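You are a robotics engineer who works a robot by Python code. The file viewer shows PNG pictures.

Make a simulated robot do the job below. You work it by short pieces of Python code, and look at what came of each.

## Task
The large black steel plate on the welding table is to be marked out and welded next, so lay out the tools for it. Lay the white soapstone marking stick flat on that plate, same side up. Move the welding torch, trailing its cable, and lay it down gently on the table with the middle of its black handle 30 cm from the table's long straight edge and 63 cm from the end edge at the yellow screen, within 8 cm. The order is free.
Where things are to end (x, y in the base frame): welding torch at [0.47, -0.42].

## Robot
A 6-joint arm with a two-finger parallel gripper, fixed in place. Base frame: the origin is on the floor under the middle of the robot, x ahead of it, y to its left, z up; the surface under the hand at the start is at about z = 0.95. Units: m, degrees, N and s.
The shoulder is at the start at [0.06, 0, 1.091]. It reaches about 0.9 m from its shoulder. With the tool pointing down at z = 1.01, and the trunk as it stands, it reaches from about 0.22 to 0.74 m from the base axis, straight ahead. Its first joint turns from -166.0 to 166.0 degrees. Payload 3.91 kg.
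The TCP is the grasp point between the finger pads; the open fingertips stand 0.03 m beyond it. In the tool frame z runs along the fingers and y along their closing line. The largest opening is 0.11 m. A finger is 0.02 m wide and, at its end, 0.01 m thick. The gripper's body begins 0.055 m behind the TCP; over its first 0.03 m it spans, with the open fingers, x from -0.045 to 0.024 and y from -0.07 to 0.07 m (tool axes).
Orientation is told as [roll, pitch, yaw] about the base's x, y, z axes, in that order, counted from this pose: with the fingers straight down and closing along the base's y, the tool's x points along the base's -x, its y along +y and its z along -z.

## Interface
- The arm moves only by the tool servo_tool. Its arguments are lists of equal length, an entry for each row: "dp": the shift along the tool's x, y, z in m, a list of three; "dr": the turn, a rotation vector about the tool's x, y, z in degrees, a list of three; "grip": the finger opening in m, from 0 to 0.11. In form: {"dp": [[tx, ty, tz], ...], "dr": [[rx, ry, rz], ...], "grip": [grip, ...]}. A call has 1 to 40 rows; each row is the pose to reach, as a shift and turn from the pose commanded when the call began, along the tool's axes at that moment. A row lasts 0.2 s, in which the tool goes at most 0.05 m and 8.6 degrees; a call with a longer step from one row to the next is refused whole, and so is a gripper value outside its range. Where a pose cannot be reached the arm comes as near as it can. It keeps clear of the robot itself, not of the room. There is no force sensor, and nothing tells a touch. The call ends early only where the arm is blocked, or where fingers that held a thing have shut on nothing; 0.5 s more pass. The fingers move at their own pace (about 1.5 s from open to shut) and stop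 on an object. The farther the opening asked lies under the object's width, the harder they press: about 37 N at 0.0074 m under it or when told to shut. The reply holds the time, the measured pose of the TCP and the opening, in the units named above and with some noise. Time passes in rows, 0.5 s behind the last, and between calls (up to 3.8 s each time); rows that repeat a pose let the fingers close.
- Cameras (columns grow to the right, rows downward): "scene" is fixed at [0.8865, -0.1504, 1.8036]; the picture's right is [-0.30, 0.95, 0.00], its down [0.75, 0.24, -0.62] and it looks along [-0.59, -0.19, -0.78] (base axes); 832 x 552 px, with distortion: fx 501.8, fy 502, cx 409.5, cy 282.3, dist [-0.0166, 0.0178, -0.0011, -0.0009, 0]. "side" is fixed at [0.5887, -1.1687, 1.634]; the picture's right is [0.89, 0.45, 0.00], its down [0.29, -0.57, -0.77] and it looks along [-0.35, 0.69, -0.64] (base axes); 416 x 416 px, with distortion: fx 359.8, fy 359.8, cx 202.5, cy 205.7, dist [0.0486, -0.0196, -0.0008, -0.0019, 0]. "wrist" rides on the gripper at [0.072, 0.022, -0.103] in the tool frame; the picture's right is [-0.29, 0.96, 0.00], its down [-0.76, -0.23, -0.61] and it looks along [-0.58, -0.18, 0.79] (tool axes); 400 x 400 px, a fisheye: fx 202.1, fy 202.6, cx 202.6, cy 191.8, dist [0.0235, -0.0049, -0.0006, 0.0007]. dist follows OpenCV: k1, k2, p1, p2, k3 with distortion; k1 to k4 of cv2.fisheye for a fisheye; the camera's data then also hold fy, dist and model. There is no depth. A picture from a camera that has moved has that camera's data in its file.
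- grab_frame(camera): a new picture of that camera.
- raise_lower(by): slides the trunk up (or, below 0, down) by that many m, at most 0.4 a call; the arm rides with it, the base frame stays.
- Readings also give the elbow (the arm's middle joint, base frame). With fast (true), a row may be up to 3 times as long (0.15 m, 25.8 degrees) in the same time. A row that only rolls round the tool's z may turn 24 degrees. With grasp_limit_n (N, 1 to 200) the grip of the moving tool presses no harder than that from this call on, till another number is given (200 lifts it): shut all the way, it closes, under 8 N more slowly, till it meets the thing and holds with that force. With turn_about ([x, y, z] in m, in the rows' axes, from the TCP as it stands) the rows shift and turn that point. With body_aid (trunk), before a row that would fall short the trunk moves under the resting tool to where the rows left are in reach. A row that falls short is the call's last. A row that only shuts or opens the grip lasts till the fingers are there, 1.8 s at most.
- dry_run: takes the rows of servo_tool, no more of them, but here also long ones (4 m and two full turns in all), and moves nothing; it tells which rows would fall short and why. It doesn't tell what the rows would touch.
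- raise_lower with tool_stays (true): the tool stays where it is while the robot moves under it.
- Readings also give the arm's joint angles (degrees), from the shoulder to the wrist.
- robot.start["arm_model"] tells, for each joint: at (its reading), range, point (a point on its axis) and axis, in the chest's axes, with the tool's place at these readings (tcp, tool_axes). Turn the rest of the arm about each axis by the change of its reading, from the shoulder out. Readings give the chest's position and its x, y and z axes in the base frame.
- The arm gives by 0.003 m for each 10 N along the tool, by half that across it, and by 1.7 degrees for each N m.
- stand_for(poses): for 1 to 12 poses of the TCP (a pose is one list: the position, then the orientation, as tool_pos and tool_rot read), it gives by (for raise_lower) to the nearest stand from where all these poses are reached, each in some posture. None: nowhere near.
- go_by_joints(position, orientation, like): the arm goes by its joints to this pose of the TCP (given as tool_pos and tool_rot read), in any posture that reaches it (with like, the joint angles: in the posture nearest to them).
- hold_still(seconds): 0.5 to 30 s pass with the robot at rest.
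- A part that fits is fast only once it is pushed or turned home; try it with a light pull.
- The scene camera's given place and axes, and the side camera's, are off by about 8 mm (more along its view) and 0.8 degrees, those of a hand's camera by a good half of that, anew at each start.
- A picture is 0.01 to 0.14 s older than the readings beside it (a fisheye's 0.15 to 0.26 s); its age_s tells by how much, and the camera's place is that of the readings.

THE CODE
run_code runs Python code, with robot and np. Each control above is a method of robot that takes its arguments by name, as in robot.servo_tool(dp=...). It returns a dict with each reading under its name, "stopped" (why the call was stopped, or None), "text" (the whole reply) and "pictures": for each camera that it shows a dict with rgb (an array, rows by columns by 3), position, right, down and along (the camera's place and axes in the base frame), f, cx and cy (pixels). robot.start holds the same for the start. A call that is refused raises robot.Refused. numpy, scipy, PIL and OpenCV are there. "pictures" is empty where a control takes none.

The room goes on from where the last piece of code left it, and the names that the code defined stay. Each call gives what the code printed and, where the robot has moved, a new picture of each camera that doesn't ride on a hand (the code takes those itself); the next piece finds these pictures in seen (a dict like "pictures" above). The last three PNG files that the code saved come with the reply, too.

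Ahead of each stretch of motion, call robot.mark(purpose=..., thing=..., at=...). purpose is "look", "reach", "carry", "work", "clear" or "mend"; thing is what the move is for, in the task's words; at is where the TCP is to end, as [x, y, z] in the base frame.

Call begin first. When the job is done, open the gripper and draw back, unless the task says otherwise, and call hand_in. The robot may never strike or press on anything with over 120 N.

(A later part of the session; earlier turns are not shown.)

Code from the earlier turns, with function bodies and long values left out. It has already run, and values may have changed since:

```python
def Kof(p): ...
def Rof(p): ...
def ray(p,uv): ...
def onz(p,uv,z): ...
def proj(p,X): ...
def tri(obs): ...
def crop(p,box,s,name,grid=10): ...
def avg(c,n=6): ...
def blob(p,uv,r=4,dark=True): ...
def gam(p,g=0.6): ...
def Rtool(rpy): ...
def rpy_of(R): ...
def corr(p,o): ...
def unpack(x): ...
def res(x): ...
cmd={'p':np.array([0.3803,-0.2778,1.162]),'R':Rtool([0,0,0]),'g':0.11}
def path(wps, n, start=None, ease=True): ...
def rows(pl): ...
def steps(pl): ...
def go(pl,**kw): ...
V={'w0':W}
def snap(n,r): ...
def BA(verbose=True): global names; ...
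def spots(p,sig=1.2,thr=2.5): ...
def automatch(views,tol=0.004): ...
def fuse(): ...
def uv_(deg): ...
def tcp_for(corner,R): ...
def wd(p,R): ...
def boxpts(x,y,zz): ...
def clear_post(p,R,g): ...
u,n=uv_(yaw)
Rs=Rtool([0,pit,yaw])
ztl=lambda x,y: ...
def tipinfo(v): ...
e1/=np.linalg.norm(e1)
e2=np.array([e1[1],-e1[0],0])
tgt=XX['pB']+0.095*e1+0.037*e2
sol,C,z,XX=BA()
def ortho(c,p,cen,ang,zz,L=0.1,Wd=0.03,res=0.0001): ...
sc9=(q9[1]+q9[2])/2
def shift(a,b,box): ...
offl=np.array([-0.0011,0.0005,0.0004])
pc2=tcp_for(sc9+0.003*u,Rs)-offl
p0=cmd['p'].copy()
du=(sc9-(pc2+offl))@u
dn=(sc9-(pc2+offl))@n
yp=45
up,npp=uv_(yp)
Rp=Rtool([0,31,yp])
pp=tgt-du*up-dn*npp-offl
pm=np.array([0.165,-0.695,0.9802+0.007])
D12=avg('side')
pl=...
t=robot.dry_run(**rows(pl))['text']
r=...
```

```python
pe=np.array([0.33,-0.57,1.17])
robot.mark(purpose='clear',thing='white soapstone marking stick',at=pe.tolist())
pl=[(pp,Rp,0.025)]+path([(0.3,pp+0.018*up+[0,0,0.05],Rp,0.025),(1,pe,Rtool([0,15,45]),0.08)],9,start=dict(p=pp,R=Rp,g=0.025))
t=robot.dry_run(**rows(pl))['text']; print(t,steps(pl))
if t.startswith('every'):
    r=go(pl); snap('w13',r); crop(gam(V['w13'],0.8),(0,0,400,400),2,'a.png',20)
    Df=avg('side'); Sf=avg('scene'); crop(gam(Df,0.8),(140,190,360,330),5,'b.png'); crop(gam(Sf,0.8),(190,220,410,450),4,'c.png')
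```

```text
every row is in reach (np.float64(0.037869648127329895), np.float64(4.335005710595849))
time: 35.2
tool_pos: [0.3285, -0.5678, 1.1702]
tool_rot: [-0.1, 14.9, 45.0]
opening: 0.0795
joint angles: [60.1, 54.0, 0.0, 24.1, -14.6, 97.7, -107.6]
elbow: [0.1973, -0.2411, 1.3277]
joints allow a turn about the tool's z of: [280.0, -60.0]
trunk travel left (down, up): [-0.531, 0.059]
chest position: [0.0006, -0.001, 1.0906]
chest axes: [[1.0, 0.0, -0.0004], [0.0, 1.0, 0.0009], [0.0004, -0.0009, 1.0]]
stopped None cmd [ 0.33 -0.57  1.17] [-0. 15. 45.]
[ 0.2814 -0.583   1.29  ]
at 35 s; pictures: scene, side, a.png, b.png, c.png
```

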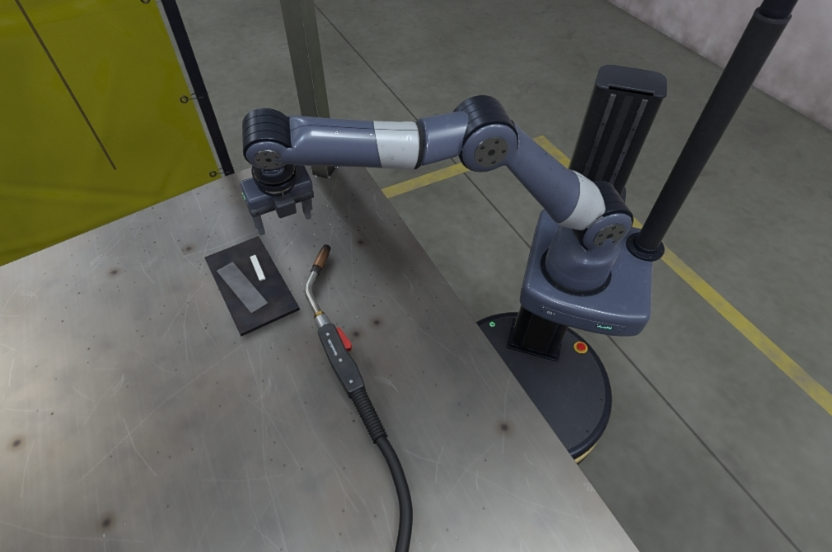

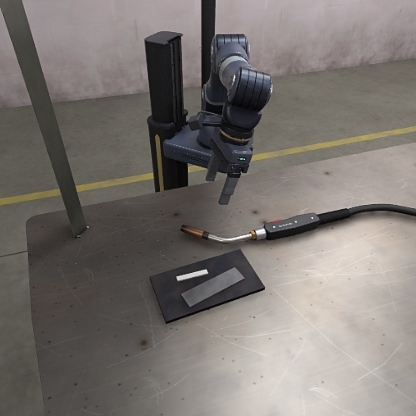

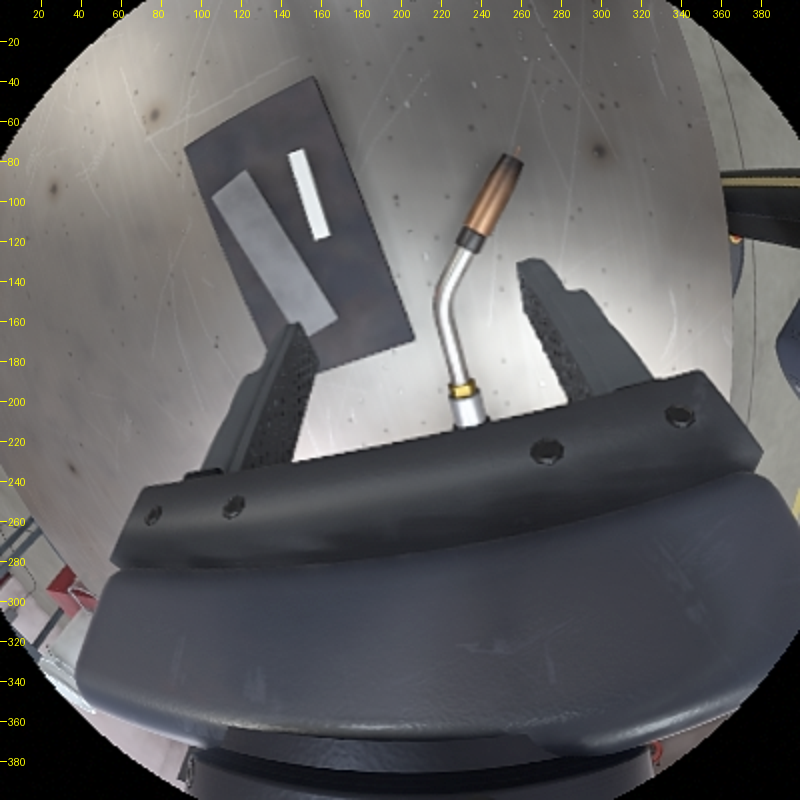

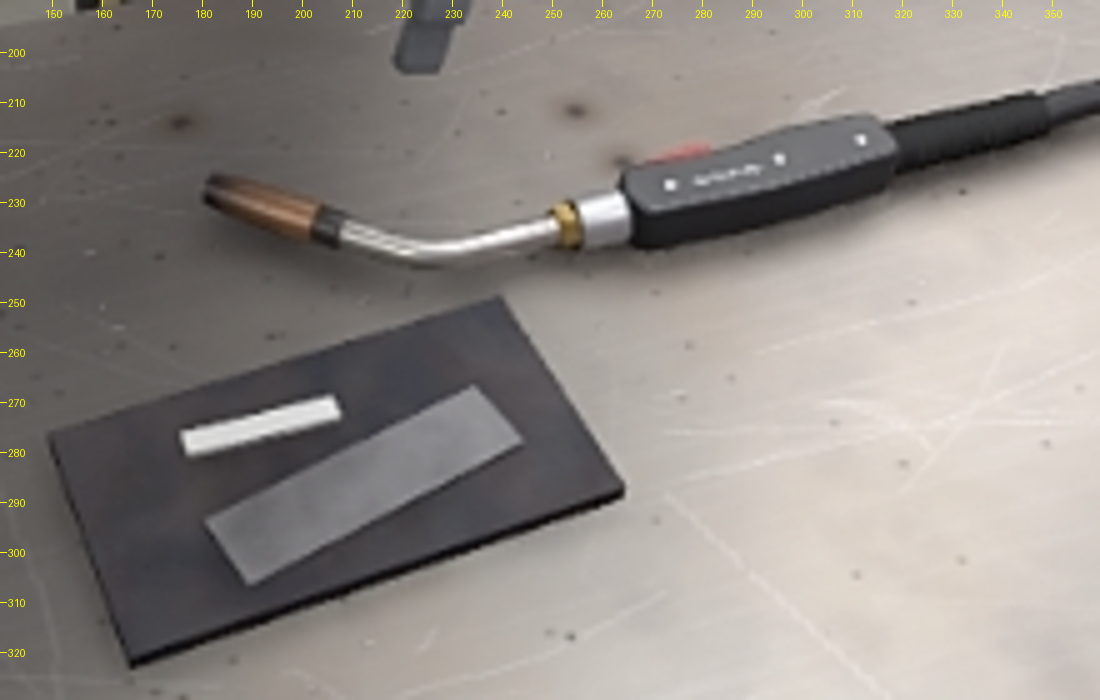

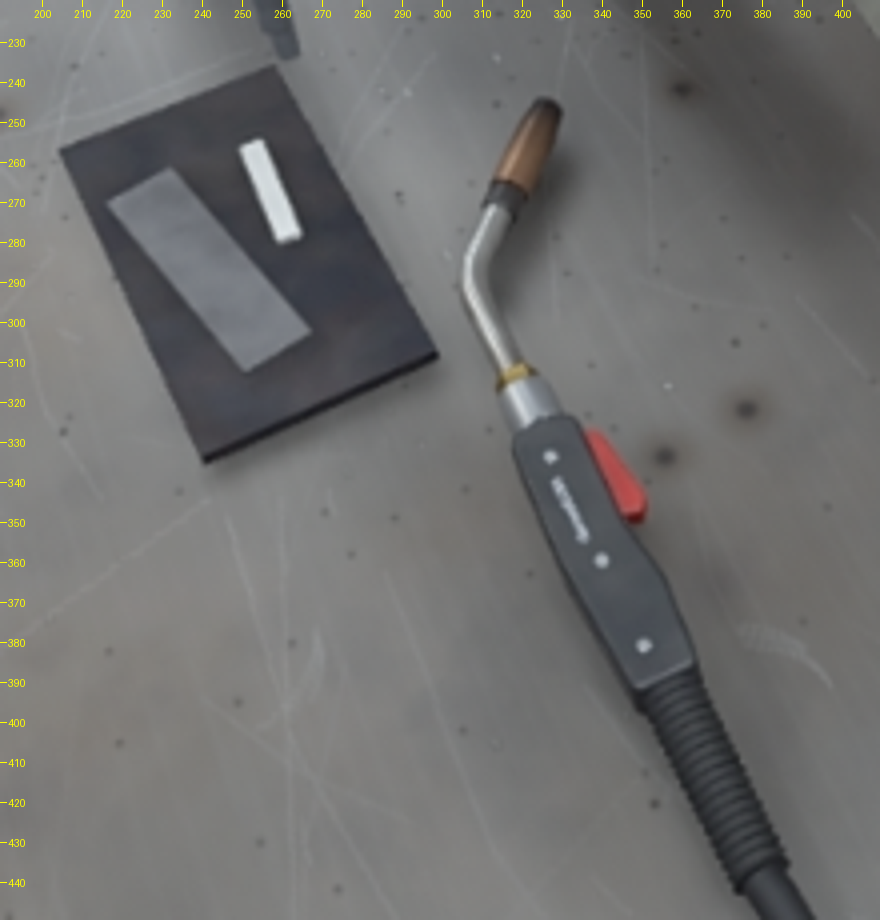

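```python
m=onz(C['scene'],[(324,324),(356.5,388)],XX['scr2'][2]).mean(0)
def dl(uv):
    E=onz(C['scene'],uv,z[0])[:,:2]; c=E.mean(0); nn=np.linalg.svd(E-c)[2][1]; return abs((m[:2]-c)@nn)
print('handle middle',m.round(3),'long edge',dl([(360,157),(477,322),(575,460),(638,550)]).round(3),'end edge',dl([(0,266),(150,206),(300,147)]).round(3))
s,e=tri([(C['scene'],blob(Sf,(257,267),15,False)),(C['side'],blob(Df,(191.5,274.5),17,False))]); print('stick',s.round(3),((s-XX['pB'])@e1).round(3),((s-XX['pB'])@e2).round(3))
```

```text
handle middle [ 0.477 -0.414  0.982] long edge 0.288 end edge 0.657
stick [ 0.318 -0.681  0.961] 0.095 0.037
at 35 s; pictures: none, as the robot has not moved
```

Request:
hand_in()

```text
Handed in.
```

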